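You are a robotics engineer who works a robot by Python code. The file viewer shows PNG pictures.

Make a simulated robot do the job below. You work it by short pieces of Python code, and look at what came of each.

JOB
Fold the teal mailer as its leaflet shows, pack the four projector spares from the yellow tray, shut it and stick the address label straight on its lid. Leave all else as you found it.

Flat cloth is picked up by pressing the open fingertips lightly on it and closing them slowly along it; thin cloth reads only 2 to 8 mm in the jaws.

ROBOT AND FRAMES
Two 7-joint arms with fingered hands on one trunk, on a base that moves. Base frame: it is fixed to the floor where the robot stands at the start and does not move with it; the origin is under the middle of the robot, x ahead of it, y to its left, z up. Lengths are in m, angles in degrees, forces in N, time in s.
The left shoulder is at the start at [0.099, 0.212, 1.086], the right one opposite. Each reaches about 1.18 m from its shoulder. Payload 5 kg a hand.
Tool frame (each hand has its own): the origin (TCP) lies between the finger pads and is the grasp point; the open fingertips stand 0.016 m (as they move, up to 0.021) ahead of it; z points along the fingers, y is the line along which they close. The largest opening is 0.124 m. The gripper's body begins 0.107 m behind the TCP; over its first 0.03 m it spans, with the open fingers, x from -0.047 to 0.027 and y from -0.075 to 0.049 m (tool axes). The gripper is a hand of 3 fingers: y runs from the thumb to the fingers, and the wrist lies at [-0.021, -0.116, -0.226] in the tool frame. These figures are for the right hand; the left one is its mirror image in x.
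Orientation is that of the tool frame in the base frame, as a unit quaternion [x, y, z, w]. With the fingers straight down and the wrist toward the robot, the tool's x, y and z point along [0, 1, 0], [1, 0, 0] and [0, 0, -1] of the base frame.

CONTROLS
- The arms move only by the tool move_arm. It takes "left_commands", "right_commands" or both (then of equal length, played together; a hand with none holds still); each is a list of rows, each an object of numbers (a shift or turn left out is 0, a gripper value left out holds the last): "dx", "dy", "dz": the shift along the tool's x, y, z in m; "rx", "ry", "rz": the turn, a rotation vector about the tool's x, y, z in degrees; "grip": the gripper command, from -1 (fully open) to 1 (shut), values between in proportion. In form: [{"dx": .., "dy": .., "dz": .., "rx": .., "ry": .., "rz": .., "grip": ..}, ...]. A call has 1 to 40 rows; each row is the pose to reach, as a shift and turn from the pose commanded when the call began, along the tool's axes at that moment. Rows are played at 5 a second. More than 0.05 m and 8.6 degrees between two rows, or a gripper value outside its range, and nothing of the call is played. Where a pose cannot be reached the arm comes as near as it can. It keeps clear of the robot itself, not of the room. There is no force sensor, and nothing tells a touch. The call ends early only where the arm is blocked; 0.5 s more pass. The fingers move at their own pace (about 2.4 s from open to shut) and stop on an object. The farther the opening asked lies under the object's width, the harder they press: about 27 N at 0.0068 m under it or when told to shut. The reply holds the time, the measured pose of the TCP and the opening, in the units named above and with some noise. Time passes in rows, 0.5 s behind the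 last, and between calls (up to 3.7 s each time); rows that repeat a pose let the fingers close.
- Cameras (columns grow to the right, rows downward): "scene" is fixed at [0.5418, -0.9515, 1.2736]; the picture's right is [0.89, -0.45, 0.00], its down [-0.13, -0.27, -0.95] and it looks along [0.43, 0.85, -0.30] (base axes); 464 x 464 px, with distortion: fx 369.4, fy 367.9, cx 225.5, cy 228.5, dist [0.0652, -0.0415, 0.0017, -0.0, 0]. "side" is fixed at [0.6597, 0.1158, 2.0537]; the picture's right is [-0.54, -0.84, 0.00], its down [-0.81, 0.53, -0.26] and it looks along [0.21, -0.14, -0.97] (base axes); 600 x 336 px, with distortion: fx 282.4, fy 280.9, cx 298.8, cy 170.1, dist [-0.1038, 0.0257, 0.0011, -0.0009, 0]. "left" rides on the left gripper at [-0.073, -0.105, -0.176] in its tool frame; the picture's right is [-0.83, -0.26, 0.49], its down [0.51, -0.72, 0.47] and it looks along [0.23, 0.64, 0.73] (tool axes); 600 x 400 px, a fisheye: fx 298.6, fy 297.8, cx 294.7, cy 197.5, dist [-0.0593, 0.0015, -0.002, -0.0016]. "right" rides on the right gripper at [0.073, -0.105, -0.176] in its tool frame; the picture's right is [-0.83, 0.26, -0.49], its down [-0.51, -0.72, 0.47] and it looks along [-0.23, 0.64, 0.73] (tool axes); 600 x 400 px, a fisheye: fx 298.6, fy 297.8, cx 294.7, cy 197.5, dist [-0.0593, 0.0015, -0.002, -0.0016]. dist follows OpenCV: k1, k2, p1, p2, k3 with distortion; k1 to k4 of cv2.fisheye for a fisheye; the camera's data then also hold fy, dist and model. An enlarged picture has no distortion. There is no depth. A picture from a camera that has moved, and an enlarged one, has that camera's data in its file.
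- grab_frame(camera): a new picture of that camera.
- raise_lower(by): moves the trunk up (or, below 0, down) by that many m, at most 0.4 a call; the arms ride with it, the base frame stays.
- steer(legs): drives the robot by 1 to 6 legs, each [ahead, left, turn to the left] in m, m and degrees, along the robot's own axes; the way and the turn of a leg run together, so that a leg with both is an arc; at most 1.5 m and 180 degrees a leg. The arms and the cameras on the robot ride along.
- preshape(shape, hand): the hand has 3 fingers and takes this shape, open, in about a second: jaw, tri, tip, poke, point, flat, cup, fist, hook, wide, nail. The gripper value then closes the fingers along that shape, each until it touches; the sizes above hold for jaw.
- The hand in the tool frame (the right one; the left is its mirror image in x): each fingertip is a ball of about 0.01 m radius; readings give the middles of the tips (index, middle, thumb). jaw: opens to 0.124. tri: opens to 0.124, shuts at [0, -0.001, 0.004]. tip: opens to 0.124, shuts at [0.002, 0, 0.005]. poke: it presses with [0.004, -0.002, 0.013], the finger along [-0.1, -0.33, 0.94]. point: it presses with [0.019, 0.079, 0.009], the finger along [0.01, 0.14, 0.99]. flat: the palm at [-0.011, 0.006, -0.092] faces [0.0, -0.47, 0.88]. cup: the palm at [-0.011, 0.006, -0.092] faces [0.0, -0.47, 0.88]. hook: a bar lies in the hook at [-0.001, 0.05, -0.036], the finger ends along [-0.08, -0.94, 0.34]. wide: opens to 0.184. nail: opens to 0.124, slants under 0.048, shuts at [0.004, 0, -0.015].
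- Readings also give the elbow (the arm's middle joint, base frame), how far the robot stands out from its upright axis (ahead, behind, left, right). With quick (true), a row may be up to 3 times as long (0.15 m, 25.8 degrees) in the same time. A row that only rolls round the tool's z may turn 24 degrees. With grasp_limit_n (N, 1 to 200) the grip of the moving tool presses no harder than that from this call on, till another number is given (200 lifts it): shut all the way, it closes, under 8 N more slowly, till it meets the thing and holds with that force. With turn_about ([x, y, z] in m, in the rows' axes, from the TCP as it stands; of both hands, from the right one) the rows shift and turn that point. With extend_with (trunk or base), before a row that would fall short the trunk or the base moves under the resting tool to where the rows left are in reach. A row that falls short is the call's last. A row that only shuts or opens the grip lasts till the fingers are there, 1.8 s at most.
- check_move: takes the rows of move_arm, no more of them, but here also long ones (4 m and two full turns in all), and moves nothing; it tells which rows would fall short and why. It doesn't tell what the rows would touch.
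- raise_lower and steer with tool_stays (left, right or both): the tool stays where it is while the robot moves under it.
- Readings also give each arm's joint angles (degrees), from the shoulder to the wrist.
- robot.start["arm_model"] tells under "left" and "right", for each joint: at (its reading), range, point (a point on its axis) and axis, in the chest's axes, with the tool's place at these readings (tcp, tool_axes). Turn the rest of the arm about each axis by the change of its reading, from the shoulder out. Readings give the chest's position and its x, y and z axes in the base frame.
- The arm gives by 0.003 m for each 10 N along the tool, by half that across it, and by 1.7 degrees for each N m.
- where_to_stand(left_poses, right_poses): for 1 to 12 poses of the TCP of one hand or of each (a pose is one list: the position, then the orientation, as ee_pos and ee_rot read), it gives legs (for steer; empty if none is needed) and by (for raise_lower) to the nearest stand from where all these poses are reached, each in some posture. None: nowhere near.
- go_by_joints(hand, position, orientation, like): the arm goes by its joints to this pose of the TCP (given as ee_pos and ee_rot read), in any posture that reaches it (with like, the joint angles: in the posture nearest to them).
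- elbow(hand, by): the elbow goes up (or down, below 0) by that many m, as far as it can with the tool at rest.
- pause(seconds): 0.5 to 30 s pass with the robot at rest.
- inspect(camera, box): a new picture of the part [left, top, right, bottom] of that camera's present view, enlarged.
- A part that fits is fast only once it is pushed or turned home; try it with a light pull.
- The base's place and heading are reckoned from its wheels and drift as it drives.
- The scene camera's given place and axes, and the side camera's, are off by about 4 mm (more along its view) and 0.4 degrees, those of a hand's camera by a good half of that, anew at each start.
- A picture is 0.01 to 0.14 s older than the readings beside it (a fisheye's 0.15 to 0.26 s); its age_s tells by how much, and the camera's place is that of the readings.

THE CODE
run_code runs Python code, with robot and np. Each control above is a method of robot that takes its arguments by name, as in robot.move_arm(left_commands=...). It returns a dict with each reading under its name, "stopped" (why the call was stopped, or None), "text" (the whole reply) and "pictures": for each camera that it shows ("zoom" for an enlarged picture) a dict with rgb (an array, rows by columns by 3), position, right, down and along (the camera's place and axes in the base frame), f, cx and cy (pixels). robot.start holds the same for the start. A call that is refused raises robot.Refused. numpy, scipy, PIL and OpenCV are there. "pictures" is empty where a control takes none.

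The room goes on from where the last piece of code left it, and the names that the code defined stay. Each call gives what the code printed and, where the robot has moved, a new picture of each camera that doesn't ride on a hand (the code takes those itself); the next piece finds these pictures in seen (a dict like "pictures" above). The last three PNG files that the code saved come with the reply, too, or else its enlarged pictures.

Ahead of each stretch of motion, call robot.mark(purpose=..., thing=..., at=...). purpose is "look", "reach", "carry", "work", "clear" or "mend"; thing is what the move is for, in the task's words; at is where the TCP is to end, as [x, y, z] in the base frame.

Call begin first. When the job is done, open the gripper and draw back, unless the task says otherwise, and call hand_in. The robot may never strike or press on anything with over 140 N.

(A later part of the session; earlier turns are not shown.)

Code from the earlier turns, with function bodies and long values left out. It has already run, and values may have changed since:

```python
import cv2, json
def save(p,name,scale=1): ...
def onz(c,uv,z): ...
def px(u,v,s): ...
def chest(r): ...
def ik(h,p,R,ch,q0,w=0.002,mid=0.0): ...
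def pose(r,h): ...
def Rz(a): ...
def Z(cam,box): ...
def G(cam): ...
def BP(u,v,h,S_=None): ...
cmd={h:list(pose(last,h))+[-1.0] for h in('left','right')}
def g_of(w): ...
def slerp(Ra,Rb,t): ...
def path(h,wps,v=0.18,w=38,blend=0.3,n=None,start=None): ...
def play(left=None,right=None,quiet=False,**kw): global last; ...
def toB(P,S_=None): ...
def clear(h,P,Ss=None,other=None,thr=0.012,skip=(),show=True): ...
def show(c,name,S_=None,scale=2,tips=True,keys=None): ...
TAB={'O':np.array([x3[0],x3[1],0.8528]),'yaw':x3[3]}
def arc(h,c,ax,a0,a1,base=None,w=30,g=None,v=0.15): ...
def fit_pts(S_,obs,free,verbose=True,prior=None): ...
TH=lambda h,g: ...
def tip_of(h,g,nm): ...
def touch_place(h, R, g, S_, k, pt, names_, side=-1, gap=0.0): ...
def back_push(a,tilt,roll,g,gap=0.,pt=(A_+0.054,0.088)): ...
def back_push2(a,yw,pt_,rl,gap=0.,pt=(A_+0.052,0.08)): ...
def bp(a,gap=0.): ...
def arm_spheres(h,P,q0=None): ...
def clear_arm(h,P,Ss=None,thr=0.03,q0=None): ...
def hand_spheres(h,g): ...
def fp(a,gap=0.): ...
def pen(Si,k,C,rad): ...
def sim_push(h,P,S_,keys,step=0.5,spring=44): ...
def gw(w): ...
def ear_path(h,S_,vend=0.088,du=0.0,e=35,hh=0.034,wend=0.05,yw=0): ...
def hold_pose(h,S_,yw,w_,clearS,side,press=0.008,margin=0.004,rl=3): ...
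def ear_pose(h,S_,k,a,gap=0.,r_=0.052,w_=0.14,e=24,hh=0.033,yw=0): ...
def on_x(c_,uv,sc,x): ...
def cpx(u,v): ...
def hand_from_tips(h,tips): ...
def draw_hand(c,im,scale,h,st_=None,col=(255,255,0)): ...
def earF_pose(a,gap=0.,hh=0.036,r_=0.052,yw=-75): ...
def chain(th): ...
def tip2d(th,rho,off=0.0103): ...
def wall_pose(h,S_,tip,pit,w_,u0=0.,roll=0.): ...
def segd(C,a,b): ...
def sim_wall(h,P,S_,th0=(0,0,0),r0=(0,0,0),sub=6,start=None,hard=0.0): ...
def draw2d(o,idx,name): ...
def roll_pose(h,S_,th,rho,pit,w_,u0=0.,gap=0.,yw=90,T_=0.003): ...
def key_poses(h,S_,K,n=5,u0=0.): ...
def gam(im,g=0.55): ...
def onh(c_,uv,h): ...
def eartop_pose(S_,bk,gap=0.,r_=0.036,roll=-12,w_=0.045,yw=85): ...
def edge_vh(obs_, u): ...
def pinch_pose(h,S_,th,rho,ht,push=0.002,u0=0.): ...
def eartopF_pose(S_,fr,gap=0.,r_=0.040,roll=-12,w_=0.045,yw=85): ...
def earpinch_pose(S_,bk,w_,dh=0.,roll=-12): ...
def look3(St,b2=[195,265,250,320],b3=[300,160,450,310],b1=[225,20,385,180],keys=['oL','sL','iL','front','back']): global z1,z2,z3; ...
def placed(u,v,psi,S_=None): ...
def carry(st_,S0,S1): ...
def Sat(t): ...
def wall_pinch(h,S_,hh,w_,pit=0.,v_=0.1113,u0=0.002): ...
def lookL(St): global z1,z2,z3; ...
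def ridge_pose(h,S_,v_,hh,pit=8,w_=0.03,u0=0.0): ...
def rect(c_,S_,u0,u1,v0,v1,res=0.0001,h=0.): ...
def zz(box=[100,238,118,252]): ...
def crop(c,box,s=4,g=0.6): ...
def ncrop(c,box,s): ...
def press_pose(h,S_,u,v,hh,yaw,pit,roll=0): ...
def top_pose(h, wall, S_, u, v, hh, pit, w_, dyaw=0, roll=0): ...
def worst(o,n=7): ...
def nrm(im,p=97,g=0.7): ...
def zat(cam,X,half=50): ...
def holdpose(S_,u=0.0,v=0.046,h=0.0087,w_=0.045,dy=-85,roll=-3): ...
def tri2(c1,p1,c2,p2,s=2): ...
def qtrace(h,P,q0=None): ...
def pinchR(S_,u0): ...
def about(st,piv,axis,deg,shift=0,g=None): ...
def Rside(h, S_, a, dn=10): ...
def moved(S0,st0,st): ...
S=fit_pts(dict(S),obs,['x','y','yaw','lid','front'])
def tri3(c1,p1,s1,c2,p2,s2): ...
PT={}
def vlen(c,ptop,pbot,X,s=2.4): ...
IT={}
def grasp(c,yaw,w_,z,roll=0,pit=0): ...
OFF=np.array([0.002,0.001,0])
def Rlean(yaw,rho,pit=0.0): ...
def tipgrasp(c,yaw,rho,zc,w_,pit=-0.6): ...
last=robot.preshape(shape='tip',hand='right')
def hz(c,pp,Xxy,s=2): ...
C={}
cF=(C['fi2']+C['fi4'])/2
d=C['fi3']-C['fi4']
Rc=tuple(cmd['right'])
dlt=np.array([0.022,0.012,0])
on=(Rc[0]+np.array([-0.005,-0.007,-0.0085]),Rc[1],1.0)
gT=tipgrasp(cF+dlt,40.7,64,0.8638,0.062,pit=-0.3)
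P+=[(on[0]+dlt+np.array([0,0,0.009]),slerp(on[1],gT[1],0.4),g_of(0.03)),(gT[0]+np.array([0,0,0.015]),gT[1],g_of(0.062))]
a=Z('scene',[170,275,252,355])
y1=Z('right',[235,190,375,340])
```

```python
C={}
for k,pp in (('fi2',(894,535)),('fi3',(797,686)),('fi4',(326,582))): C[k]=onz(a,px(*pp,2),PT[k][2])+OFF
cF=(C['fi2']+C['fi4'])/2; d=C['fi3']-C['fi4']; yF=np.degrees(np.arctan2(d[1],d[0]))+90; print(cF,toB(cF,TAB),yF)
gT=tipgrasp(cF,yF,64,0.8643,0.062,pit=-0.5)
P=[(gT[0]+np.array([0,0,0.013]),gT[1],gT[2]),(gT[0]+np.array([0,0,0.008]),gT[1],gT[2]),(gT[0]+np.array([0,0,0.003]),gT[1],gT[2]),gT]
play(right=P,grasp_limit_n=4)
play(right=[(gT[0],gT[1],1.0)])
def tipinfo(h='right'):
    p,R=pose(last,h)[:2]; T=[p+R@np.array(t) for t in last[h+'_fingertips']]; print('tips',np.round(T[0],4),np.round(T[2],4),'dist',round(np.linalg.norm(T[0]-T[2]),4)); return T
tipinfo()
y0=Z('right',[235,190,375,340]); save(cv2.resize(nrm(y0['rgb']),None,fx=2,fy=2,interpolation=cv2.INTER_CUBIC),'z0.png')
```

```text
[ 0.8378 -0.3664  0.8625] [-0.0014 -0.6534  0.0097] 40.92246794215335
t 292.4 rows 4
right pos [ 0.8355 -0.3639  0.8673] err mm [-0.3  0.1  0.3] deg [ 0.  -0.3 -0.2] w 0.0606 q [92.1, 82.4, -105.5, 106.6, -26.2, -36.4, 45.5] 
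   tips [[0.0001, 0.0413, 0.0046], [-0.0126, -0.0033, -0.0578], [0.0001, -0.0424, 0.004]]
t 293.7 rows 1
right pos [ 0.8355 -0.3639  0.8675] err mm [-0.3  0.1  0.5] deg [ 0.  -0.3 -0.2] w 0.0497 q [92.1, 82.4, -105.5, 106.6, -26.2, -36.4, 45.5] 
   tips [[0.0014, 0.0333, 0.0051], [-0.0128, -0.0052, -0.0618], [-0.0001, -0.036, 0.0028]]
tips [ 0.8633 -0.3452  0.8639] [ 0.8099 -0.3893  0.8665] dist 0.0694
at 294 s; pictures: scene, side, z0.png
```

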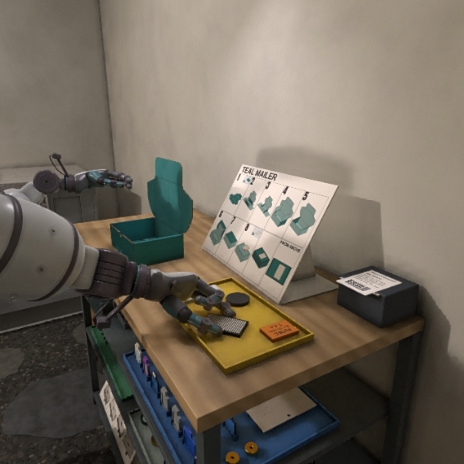

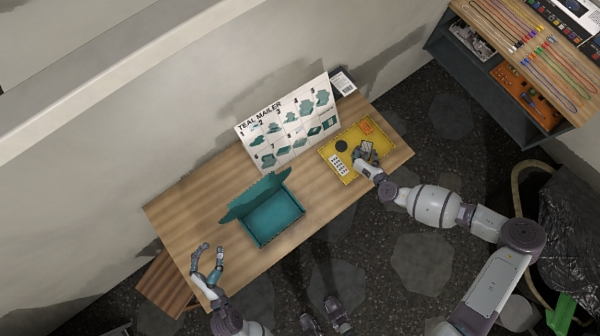

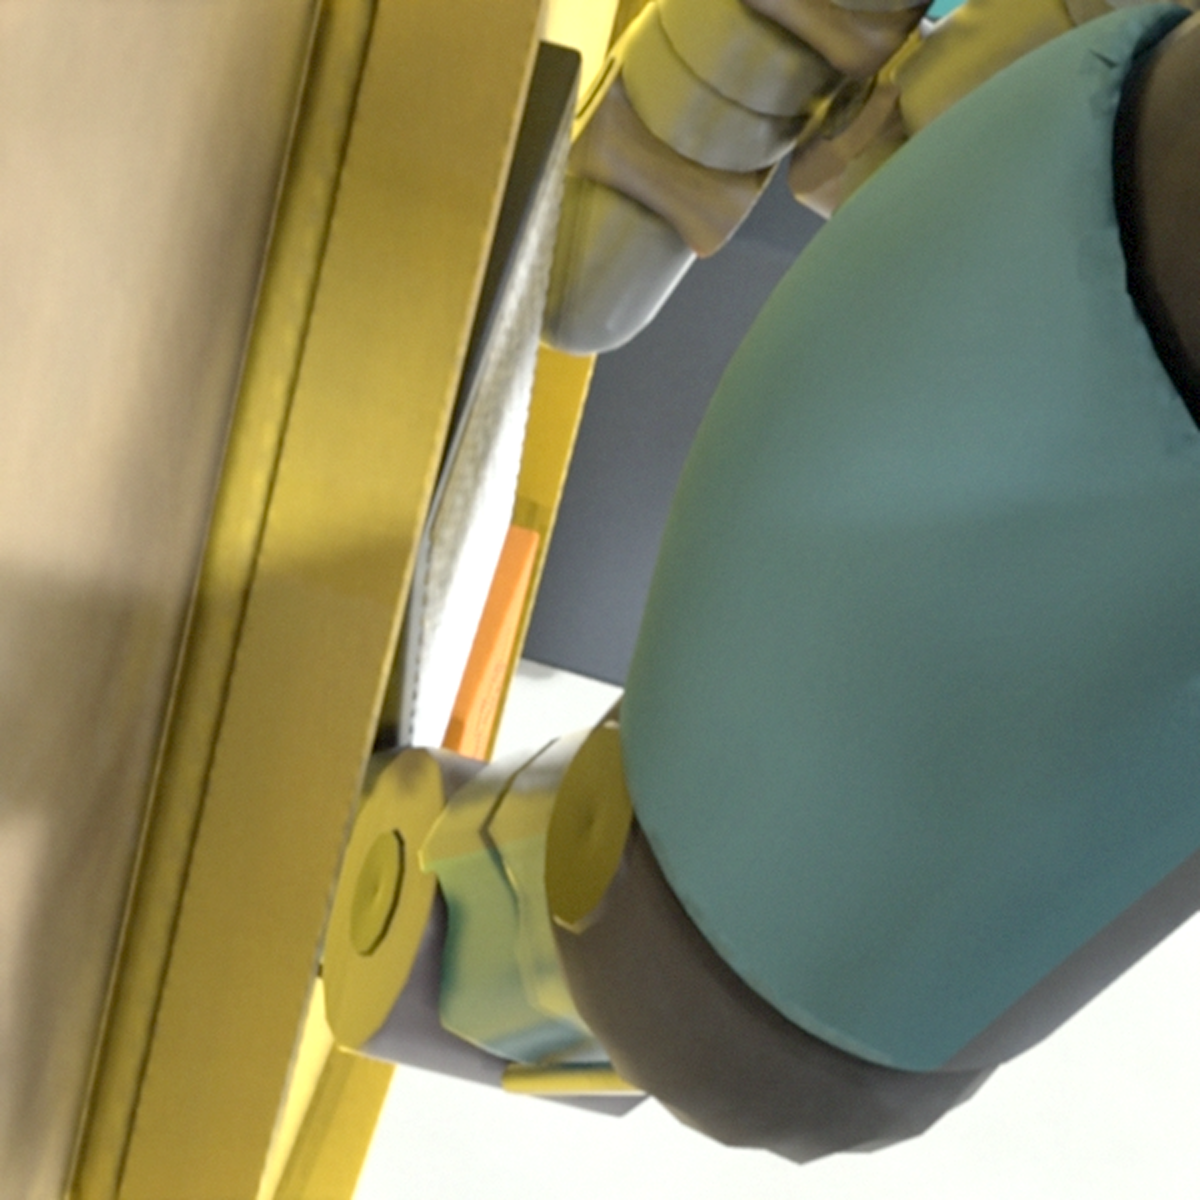

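```python
gP=tipgrasp(cF,yF,64,0.8643-0.007,0.062,pit=1.0)
play(right=[(gT[0]*0.5+gP[0]*0.5,slerp(gT[1],gP[1],0.5),1.0),(gP[0],gP[1],1.0)])
tipinfo()
y1=Z('right',[235,190,375,340]); save(cv2.resize(nrm(y1['rgb']),None,fx=2,fy=2,interpolation=cv2.INTER_CUBIC),'z1.png')
a=Z('scene',[170,275,252,355]); save(cv2.resize(nrm(a['rgb']),None,fx=2,fy=2,interpolation=cv2.INTER_CUBIC),'a.png')
```

```text
t 294.6 rows 2
right pos [ 0.8348 -0.3638  0.8642] err mm [-0.9  0.2  4.2] deg [-0.  -0.1  0.1] w 0.05 q [91.0, 82.2, -105.1, 106.1, -29.0, -36.4, 48.8] 
   tips [[0.0011, 0.0339, 0.0056], [-0.0133, -0.0044, -0.0655], [-0.003, -0.0353, 0.0032]]
tips [ 0.8634 -0.345   0.8614] [ 0.8109 -0.3901  0.8648] dist 0.0694
at 295 s; pictures: scene, side, z1.png, a.png
```

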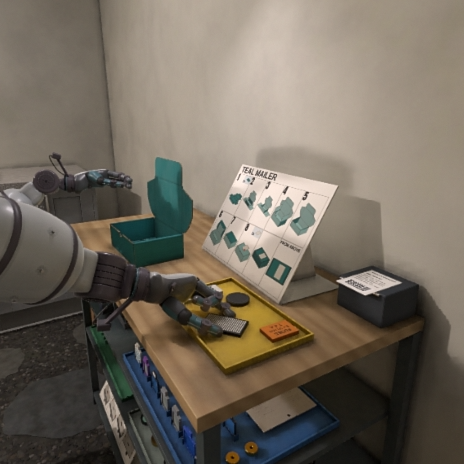

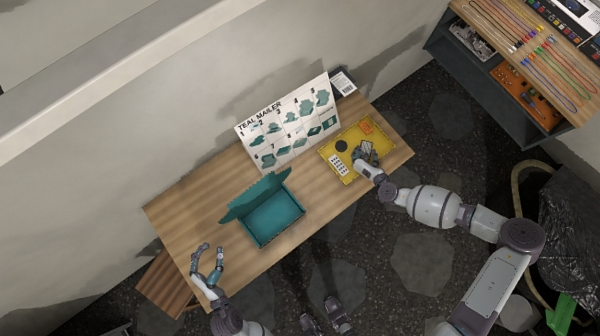

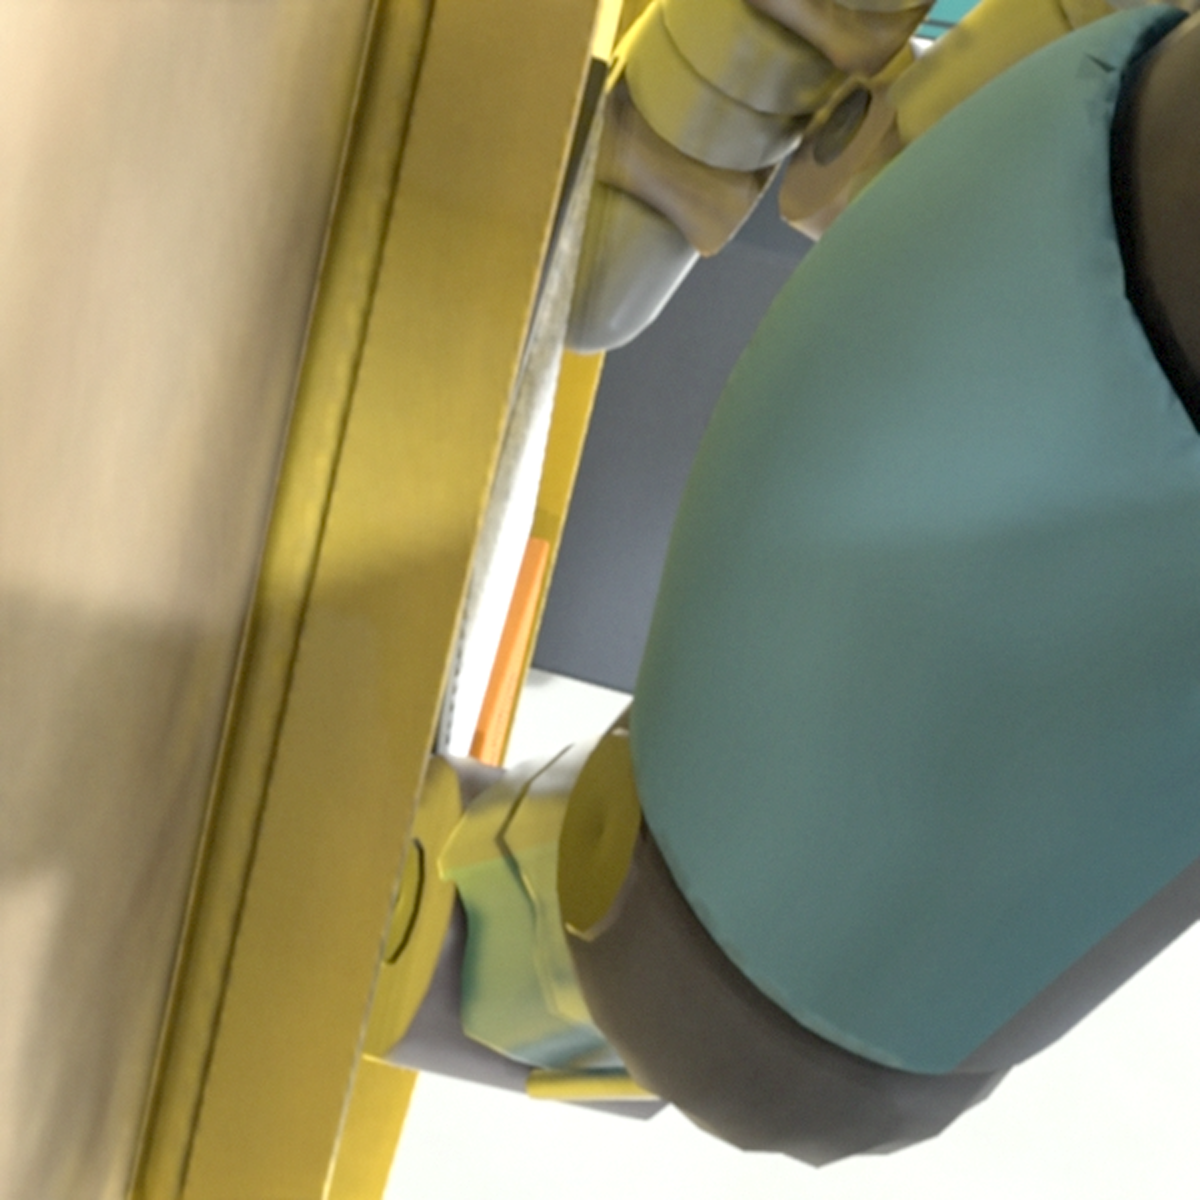

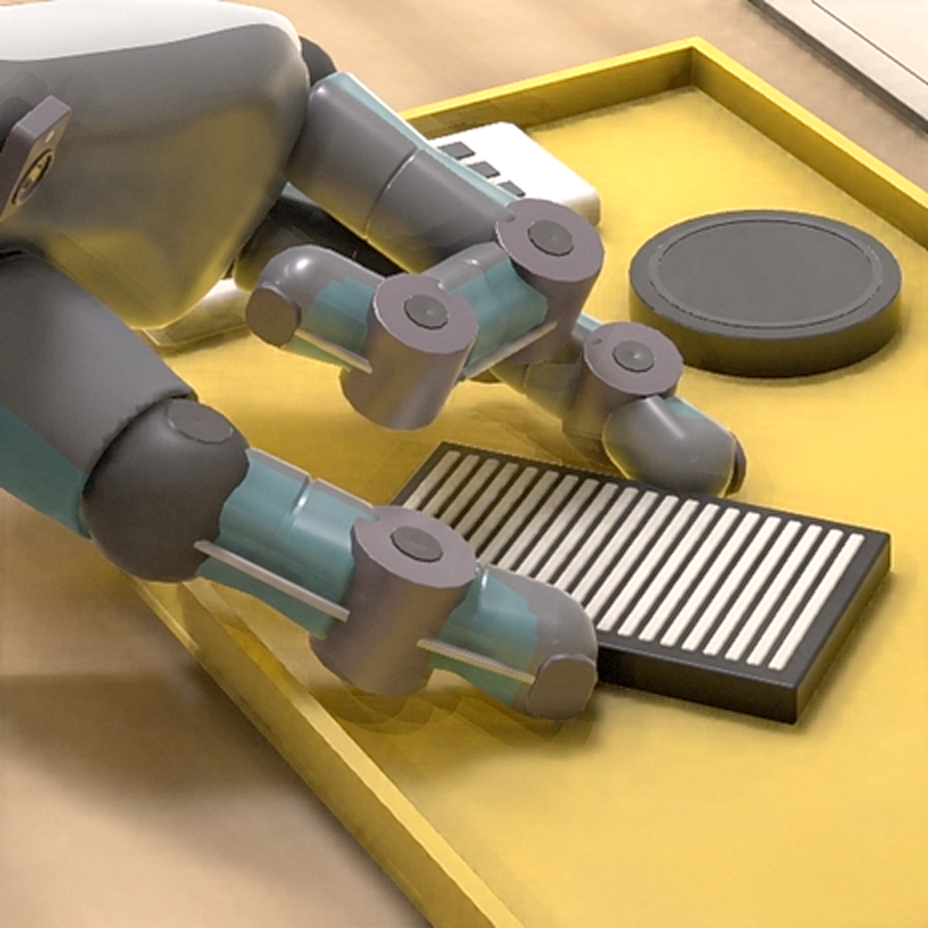

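```python
play(right=[(gP[0]+np.array([0,0,d]),gP[1],1.0) for d in (0.004,0.008,0.014,0.021)])
tipinfo()
y1=Z('right',[235,190,375,340]); save(cv2.resize(nrm(y1['rgb']),None,fx=2,fy=2,interpolation=cv2.INTER_CUBIC),'z1.png')
a=Z('scene',[170,275,252,355]); save(cv2.resize(nrm(a['rgb']),None,fx=2,fy=2,interpolation=cv2.INTER_CUBIC),'a.png')
```

```text
t 295.8 rows 4
right pos [ 0.8354 -0.3648  0.8808] err mm [-0.3 -0.8 -0.2] deg [0.2 0.1 0.1] w 0.0494 q [92.2, 83.7, -104.1, 107.5, -25.8, -35.2, 45.5] 
   tips [[0.0006, 0.0339, 0.0044], [-0.0133, -0.0044, -0.0655], [0.0005, -0.0359, 0.0035]]
tips [ 0.8634 -0.3453  0.8789] [ 0.8103 -0.3906  0.8782] dist 0.0698
at 296 s; pictures: scene, side, z1.png, a.png
```

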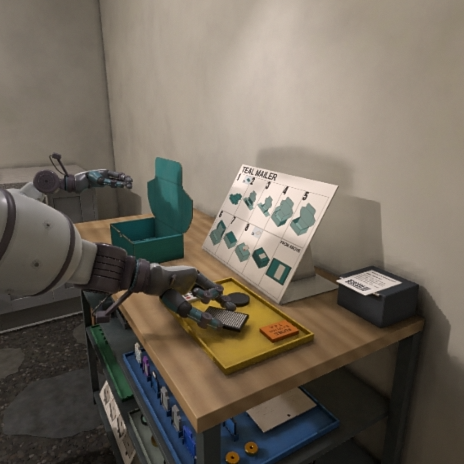

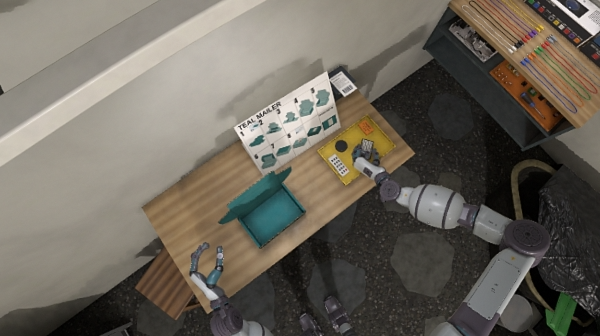

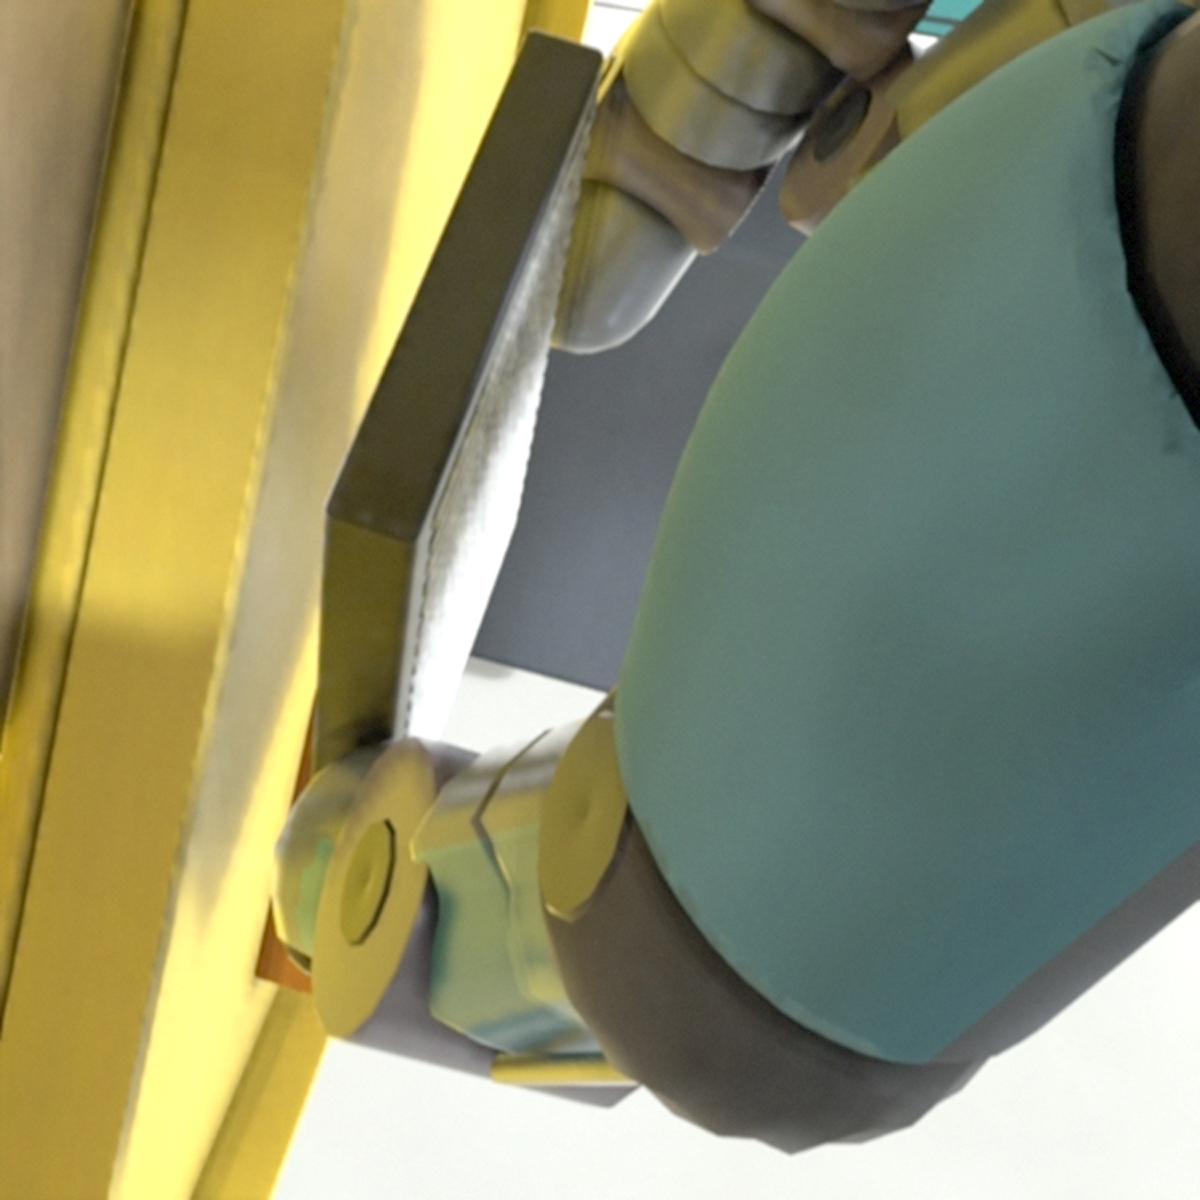

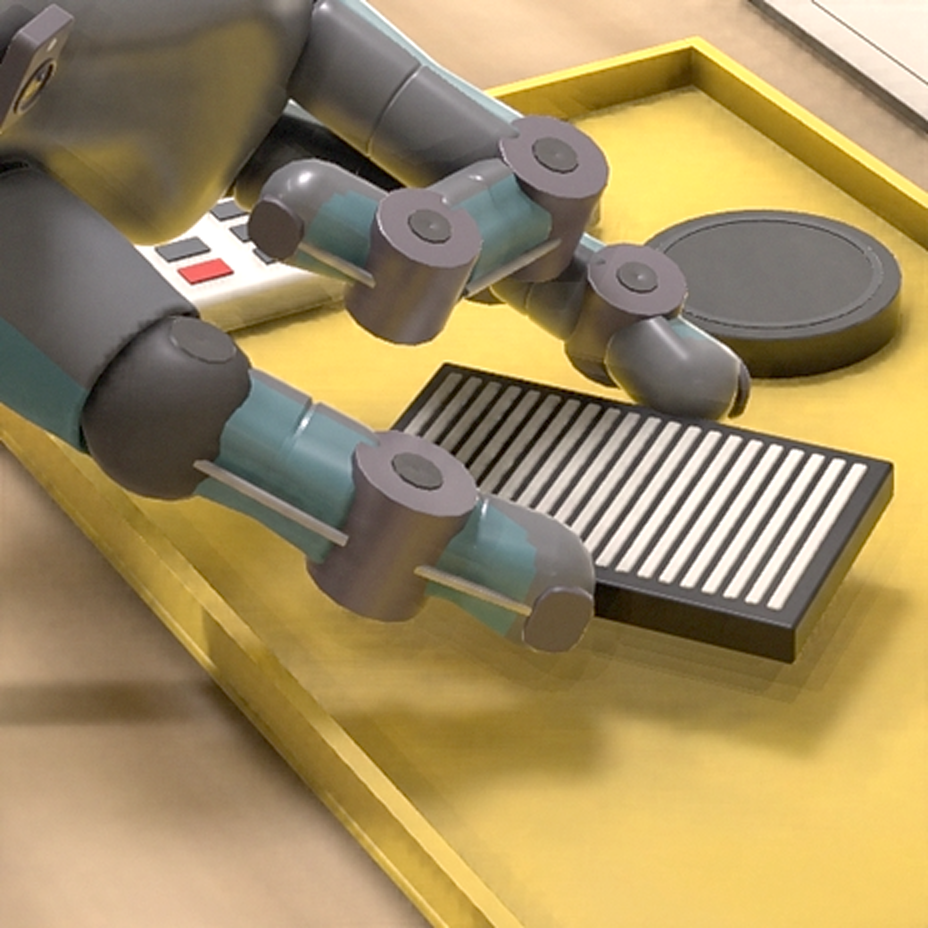

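```python
last=robot.pause(seconds=1.5); print(last['t']); tipinfo()
y2=Z('right',[235,190,375,340])
save(np.hstack([cv2.resize(nrm(y_['rgb'])[0:520,120:400],None,fx=2,fy=2,interpolation=cv2.INTER_CUBIC) for y_ in (y1,y2)]),'z1.png')
```

```text
297.3
tips [ 0.8634 -0.3455  0.8788] [ 0.8103 -0.3908  0.8781] dist 0.0698
at 297 s; pictures: scene, side, z1.png
```

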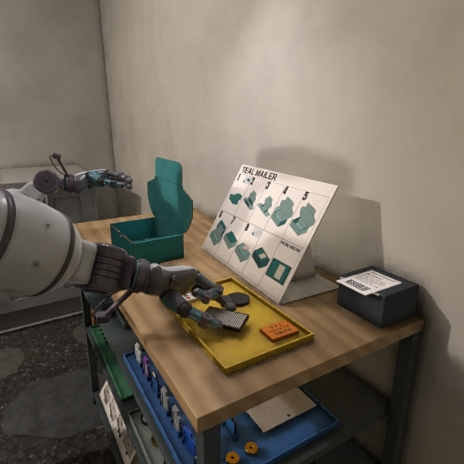

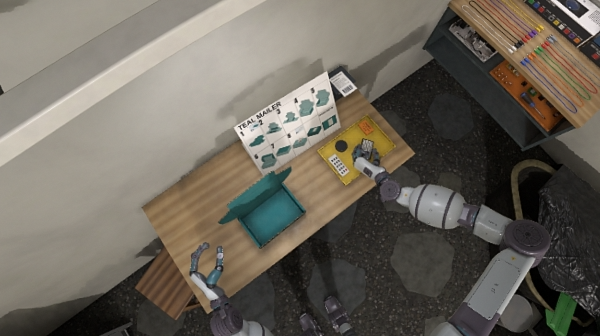

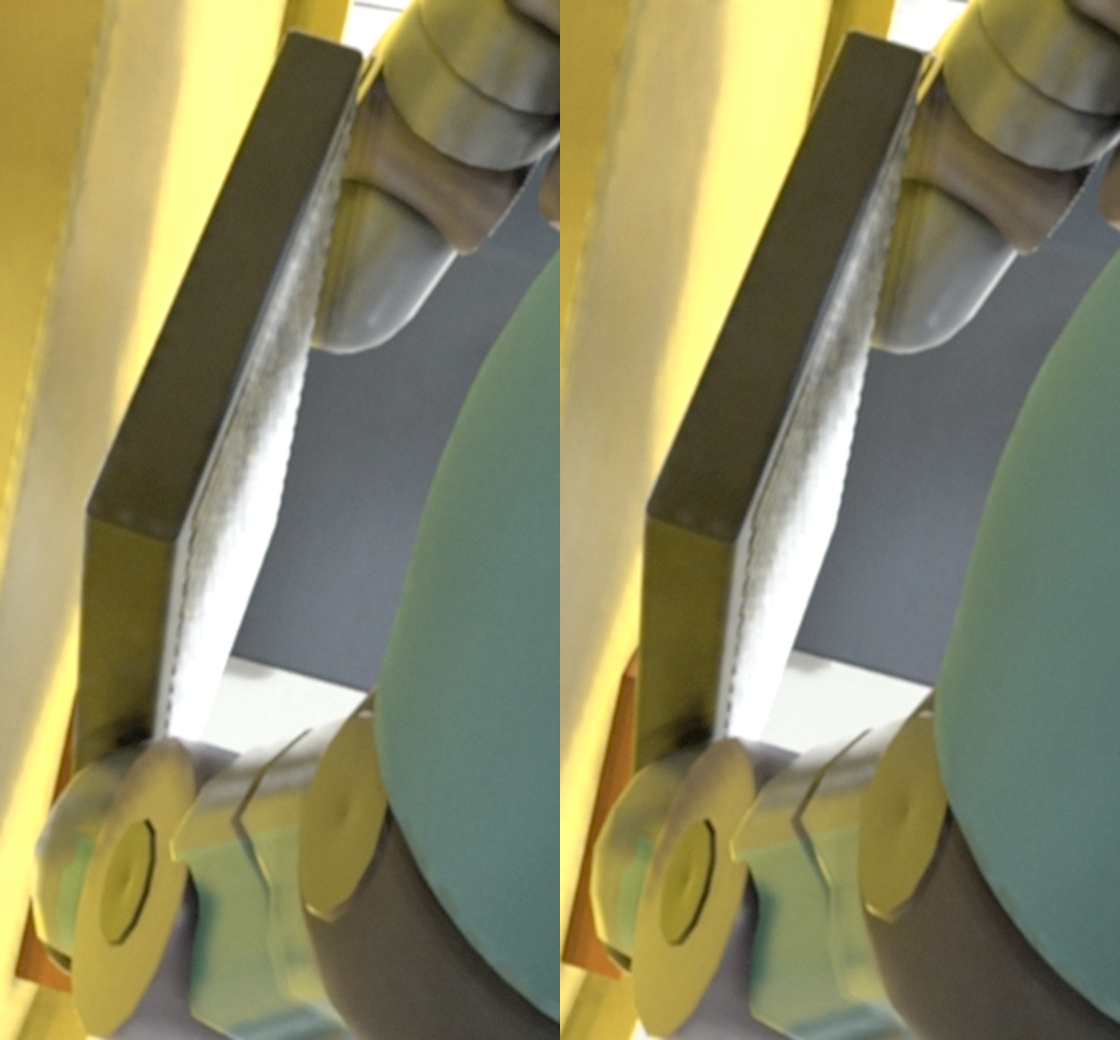

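```python
def placeT(u,v,yaw,rho,hc,w_,pit=0.0): return tipgrasp(BP(u,v,0,S),S['yaw']+yaw,rho,0.8528+hc,w_,pit)
def nomid(o): return {k:v for k,v in o.items() if not k[1].startswith('mid')}
SK=('base','table','eFL','eFR','eBL','eBR')
for rho in (35,42,48):
  for u in (-0.002,0.004):
    st=placeT(u,-0.044,0,rho,0.012,0.06); q,e,er,pts=ik('right',st[0],st[1],chest(last),np.array(last['right_joint angles']),w=0.004)
    o=clear('right',[st],S,other=[tuple(cmd['left'])],thr=0.03,skip=SK,show=False)
    print(rho,u,q.round(0),round(e,4),worst(nomid(o),6),'|',worst({k:v for k,v in o.items() if k[1].startswith('mid')},2))
sd=Z('side',[200,150,340,260]); show(sd,'sd.png',S,2,keys=['base','front','lid','fL','fR','tuck'])
```

```text
35 -0.002 [  89.   37.  -90.  115.   20. -102.   58.] 0.0 front/th1 7@0, front/th2 7@0, back/idx1 11@0, back/idx2 11@0, front/th3 15@0, front/thT 20@0 | back/mid1 1@0, back/mid2 1@0
35 0.004 [  89.   37.  -89.  114.   20. -102.   58.] 0.0 back/idx1 5@0, back/idx2 5@0, front/th1 13@0, front/th2 13@0, back/idx3 15@0, lid/idx1 16@0 | back/mid1 -5@0, back/mid2 -5@0
42 -0.002 [  89.   34.  -92.  113.   17. -107.   55.] 0.0 front/th1 6@0, front/th2 7@0, back/idx1 11@0, back/idx2 11@0, front/th3 15@0, front/thT 20@0 | back/mid1 1@0, back/mid2 1@0
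42 0.004 [  89.   34.  -91.  112.   17. -107.   55.] 0.0 back/idx1 5@0, back/idx2 5@0, front/th1 12@0, front/th2 13@0, back/idx3 15@0, lid/idx1 18@0 | back/mid1 -5@0, back/mid2 -5@0
48 -0.002 [  88.   32.  -93.  111.   13. -111.   52.] 0.0 front/th1 6@0, front/th2 7@0, back/idx1 11@0, back/idx2 11@0, front/th3 15@0, front/palm 17@0 | back/mid1 1@0, back/mid2 1@0
48 0.004 [  89.   31.  -93.  110.   13. -111.   52.] 0.0 back/idx1 5@0, back/idx2 5@0, front/th1 12@0, front/th2 13@0, back/idx3 15@0, front/palm 20@0 | back/mid1 -5@0, back/mid2 -5@0
at 297 s; pictures: sd.png
```

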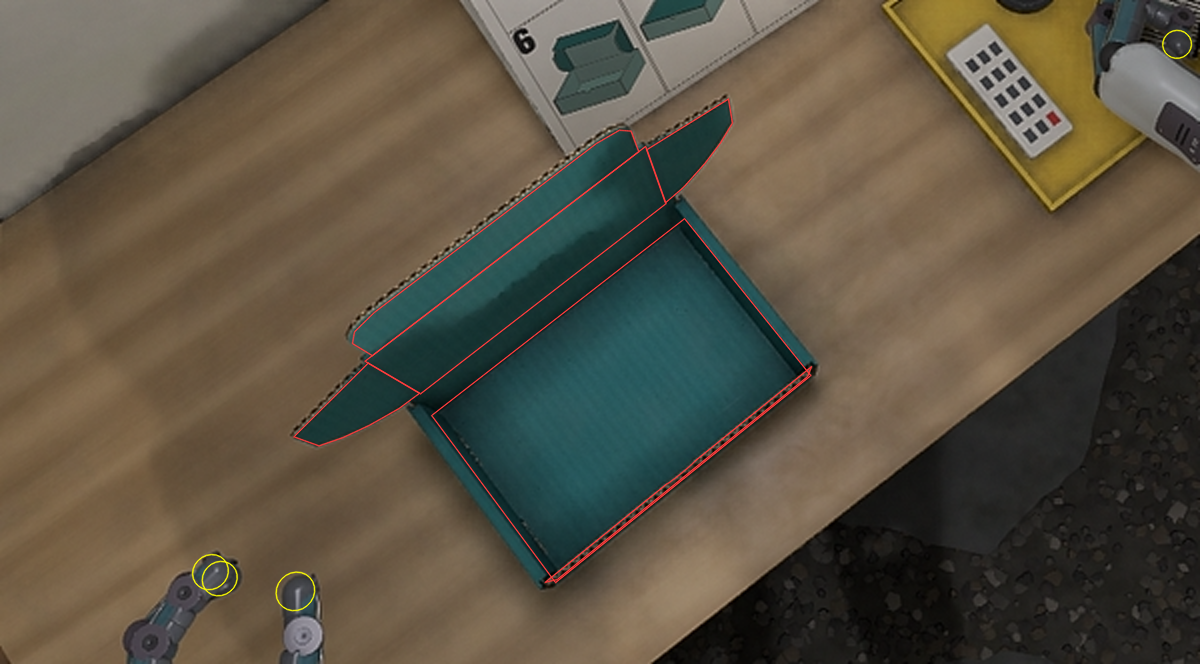

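```python
import inspect as _i
sc=G('scene'); sd=G('side'); rc=G('right')
a=cv2.resize(sc['rgb'],None,fx=2,fy=2,interpolation=cv2.INTER_CUBIC); save(a,'a.png')
b=cv2.resize(sd['rgb'],None,fx=2,fy=2,interpolation=cv2.INTER_CUBIC); save(b,'b.png')
save(rc,'c.png',2)
print(last['text'])
```

```text
t: 297.3
left_ee_pos: [0.8148, 0.3775, 1.0308]
left_ee_rot: [0.29, 0.696, -0.25, 0.607]
left_width: 0.0287
left_shape: wide
left_fingertips: [[-0.0079, 0.0241, 0.0046], [0.0149, 0.0246, 0.0037], [-0.0002, -0.0259, 0.0046]]
left_joint angles: [18.3, -3.7, 2.2, 132.0, 14.0, -44.7, 70.4]
left_elbow: [0.195, 0.4283, 0.8044]
right_ee_pos: [0.8354, -0.365, 0.8807]
right_ee_rot: [0.356, 0.771, -0.212, 0.484]
right_width: 0.0494
right_shape: tip
right_fingertips: [[0.0006, 0.0339, 0.0044], [-0.0133, -0.0044, -0.0655], [0.0005, -0.0359, 0.0035]]
right_joint angles: [92.1, 83.6, -104.1, 107.5, -25.9, -35.3, 45.6]
right_elbow: [0.2785, -0.4426, 1.2414]
trunk travel left (down, up): [-0.473, 0.091]
robot x, y, heading: [0.1437, 0.2412, -0.1]
stands out: [0.735, 0.26, 0.297, 0.76]
chest position: [0.1847, 0.2434, 1.2902]
chest axes: [[0.9189, -0.0022, -0.3944], [0.0024, 1.0, 0.0], [0.3944, -0.001, 0.9189]]
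at 297 s; pictures: a.png, b.png, c.png
```

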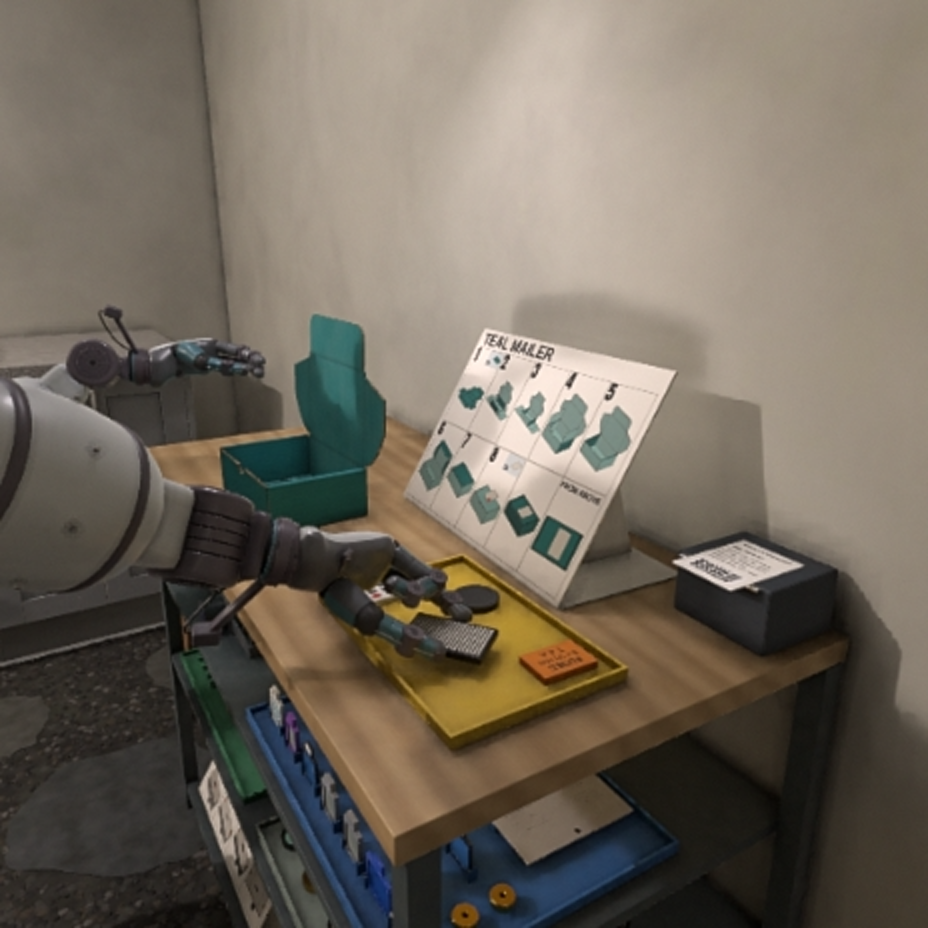

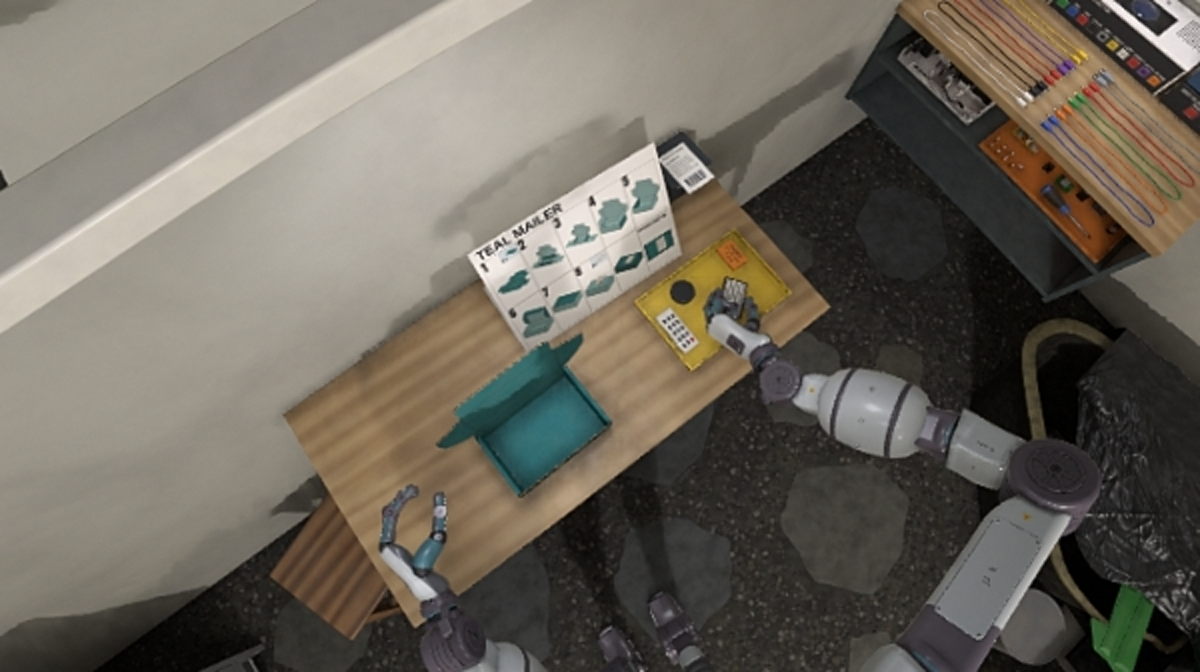

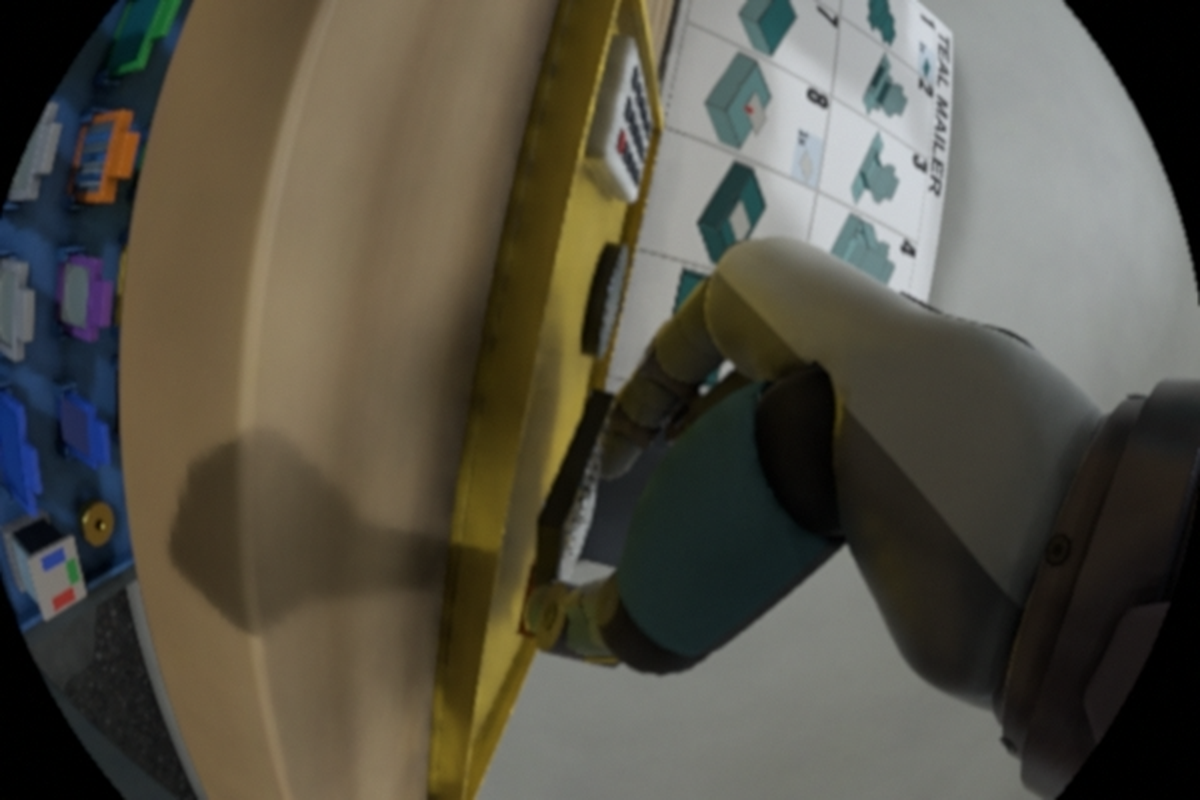

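```python
print(IT)
p0,R0,g0=cmd['right']
# filter corners in tool frame
FL_,FW_,FH_=0.075,0.05,0.012
Rf=Rz(40.9)
cor=np.array([[sx*0.025,sy*0.038,sz*0.006] for sx in(-1,1) for sy in(-1,1) for sz in (-1,1)])
cw=(Rf@cor.T).T+p0+R0@np.array([0.001,0,0.004])-np.array([0,0,0.002])
ct=(cw-p0)@R0
def carry_plan(rho=38,hc=0.022):
    e=placeT(-0.002,-0.044,0,rho,hc,0.05)
    up=(p0+np.array([-0.005,0.03,0.10]),tipgrasp([0,0],34,58,0,0.05)[1],1.0)
    ov=placeT(-0.003,-0.044,0,rho+4,0.135,0.05)
    return path('right',[up,(ov[0],ov[1],1.0),(e[0],e[1],1.0)],v=0.14,w=25,blend=0.35)
for rho in (35,38,42):
    P=carry_plan(rho)
    o=clear('right',P,S,show=False); print(rho,len(P),worst(o,8))
    Q,E=qtrace('right',P); print(np.round(Q[-1]),E.max(), np.round(np.abs(np.diff(Q,axis=0)).max(0)))
    lo=[(toB((st[1]@ct.T).T+st[0],S)) for st in P]
    print(np.round(lo[-1],3))
    print([ (round(l[:,1].max(),3),round(l[:,2].min(),3)) for l in lo])
```

```text
{'filter': {'c': array([ 0.8264, -0.37  ,  0.8626]), 'L': np.float64(0.08958157066389255), 'W': np.float64(0.053191529376453744), 'yaw': np.float64(-49.48751263670821)}, 'fuses': {'c': array([ 0.9222, -0.4365,  0.8633]), 'L': np.float64(0.06333237108162115), 'W': np.float64(0.043599660004774526), 'yaw': np.float64(1.834828889980057)}, 'remote': {'c': array([ 0.8437, -0.2251,  0.8643]), 'L': np.float64(0.10240055750568756), 'W': np.float64(0.03944469011314221), 'yaw': np.float64(3.9654921798100378)}, 'cap': {'c': array([ 0.9107, -0.2877,  0.8644]), 'L': 0.0555, 'W': 0.0555, 'yaw': 0}}
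35 24 tray/idxT 7@0, base/idxT 8@23, tray/idx3 10@0, table/idxT 10@23, tray/idx2 11@0
[ 100.   36. -101.  115.   27.  -99.   66.] 5.790106127541346e-06 [ 3.  4.  3.  3. 10.  6.  8.]
[[-0.027 -0.074 -0.003]
 [-0.027 -0.079  0.007]
 [-0.027 -0.007  0.034]
 [-0.027 -0.013  0.044]
 [ 0.023 -0.073 -0.004]
 [ 0.023 -0.079  0.007]
 [ 0.023 -0.007  0.033]
 [ 0.023 -0.013  0.044]]
[(np.float64(-0.454), np.float64(0.03)), (np.float64(-0.445), np.float64(0.055)), (np.float64(-0.437), np.float64(0.08)), (np.float64(-0.423), np.float64(0.102)), (np.float64(-0.398), np.float64(0.112)), (np.float64(-0.37), np.float64(0.113)), (np.float64(-0.343), np.float64(0.113)), (np.float64(-0.316), np.float64(0.112)), (np.float64(-0.288), np.float64(0.112)), (np.float64(-0.261), np.float64(0.112)), (np.float64(-0.234), np.float64(0.112)), (np.float64(-0.207), np.float64(0.112)), (np.float64(-0.179), np.float64(0.112)), (np.float64(-0.152), np.float64(0.112)), (np.float64(-0.125), np.float64(0.112)), (np.float64(-0.099), np.float64(0.112)), (np.float64(-0.072), np.float64(0.112)), (np.float64(-0.045), np.float64(0.111)), (np.float64(-0.019), np.float64(0.105)), (np.float64(-0.007), np.float64(0.081)), (np.float64(-0.006), np.float64(0.053)), (np.float64(-0.007), np.float64(0.024)), (np.float64(-0.007), np.float64(0.003)), (np.float64(-0.007), np.float64(-0.004))]
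38 24 tray/idxT 7@0, base/idxT 8@23, tray/idx3 10@0, table/idxT 10@23, tray/idx2 11@0
[ 103.   34. -106.  115.   29. -100.   68.] 6.66839051393768e-06 [ 3.  4.  3.  3. 10.  6.  8.]
[[-0.027 -0.075 -0.001]
 [-0.027 -0.08   0.009]
 [-0.027 -0.007  0.032]
 [-0.027 -0.012  0.043]
 [ 0.023 -0.074 -0.002]
 [ 0.023 -0.08   0.009]
 [ 0.023 -0.006  0.031]
 [ 0.023 -0.011  0.042]]
[(np.float64(-0.454), np.float64(0.03)), (np.float64(-0.445), np.float64(0.055)), (np.float64(-0.437), np.float64(0.08)), (np.float64(-0.423), np.float64(0.102)), (np.float64(-0.398), np.float64(0.112)), (np.float64(-0.37), np.float64(0.113)), (np.float64(-0.343), np.float64(0.113)), (np.float64(-0.316), np.float64(0.113)), (np.float64(-0.288), np.float64(0.113)), (np.float64(-0.261), np.float64(0.113)), (np.float64(-0.234), np.float64(0.113)), (np.float64(-0.207), np.float64(0.113)), (np.float64(-0.179), np.float64(0.113)), (np.float64(-0.152), np.float64(0.113)), (np.float64(-0.125), np.float64(0.113)), (np.float64(-0.098), np.float64(0.113)), (np.float64(-0.071), np.float64(0.113)), (np.float64(-0.045), np.float64(0.113)), (np.float64(-0.019), np.float64(0.107)), (np.float64(-0.006), np.float64(0.082)), (np.float64(-0.006), np.float64(0.054)), (np.float64(-0.006), np.float64(0.026)), (np.float64(-0.006), np.float64(0.005)), (np.float64(-0.006), np.float64(-0.002))]
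42 24 tray/idxT 7@0, base/idxT 7@23, table/idxT 9@23, tray/idx3 10@0, tray/idx2 11@0
[ 108.   31. -113.  113.   31. -101.   71.] 8.541781142218876e-06 [ 4.  4.  5.  3. 10.  6.  8.]
[[-0.027 -0.076  0.001]
 [-0.027 -0.081  0.012]
 [-0.027 -0.006  0.029]
 [-0.027 -0.01   0.04 ]
 [ 0.023 -0.076 -0.   ]
 [ 0.023 -0.081  0.011]
 [ 0.023 -0.006  0.028]
 [ 0.023 -0.01   0.04 ]]
[(np.float64(-0.454), np.float64(0.03)), (np.float64(-0.445), np.float64(0.055)), (np.float64(-0.437), np.float64(0.08)), (np.float64(-0.423), np.float64(0.102)), (np.float64(-0.398), np.float64(0.112)), (np.float64(-0.37), np.float64(0.113)), (np.float64(-0.343), np.float64(0.113)), (np.float64(-0.316), np.float64(0.113)), (np.float64(-0.288), np.float64(0.114)), (np.float64(-0.261), np.float64(0.114)), (np.float64(-0.234), np.float64(0.114)), (np.float64(-0.207), np.float64(0.114)), (np.float64(-0.179), np.float64(0.114)), (np.float64(-0.152), np.float64(0.115)), (np.float64(-0.125), np.float64(0.115)), (np.float64(-0.098), np.float64(0.115)), (np.float64(-0.071), np.float64(0.115)), (np.float64(-0.044), np.float64(0.115)), (np.float64(-0.019), np.float64(0.109)), (np.float64(-0.006), np.float64(0.085)), (np.float64(-0.005), np.float64(0.056)), (np.float64(-0.006), np.float64(0.028)), (np.float64(-0.006), np.float64(0.007)), (np.float64(-0.006), np.float64(-0.0))]
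at 297 s; pictures: none, as the robot has not moved
```

```python
P=carry_plan(38,0.03)
o=clear('right',P,S,other=[cmd['left']],thr=0.03,show=False); print(worst(o,12))
robot.mark(purpose='carry',thing='air filter (projector spare)',at=[float(x) for x in placeT(-0.002,-0.044,0,38,0.013,0.05)[0]])
play(right=P)
tipinfo()
a=Z('side',[200,150,340,260]); save(a,'a.png')
b=Z('scene',[50,140,200,290]); save(b,'b.png')
rc=G('right'); save(gam(rc['rgb'],0.6),'c.png',2)
```

```text
tray/idxT 6@0, tray/idx3 9@0, tray/idx2 11@0, tray/thT 13@0, base/idxT 16@23, table/idxT 18@23, tray/th3 18@0, tray/th2 21@0, base/thT 21@23, base/idx3 21@23, front/th1 21@23, table/thT 23@23
t 302.6 rows 24
right pos [0.813  0.0941 0.8872] err mm [-2.7 -0.3  0.6] deg [-0.4 -0.  -0.1] w 0.0 q [93.1, 35.8, -93.3, 115.2, 21.6, -105.1, 58.7] 
   tips [[0.0044, 0.0066, 0.005], [-0.0127, -0.0051, -0.0637], [-0.0005, -0.0101, 0.0029]]
tips [0.8195 0.095  0.8805] [0.8031 0.091  0.8852] dist 0.0175
at 303 s; pictures: scene, side, a.png, b.png, c.png
```

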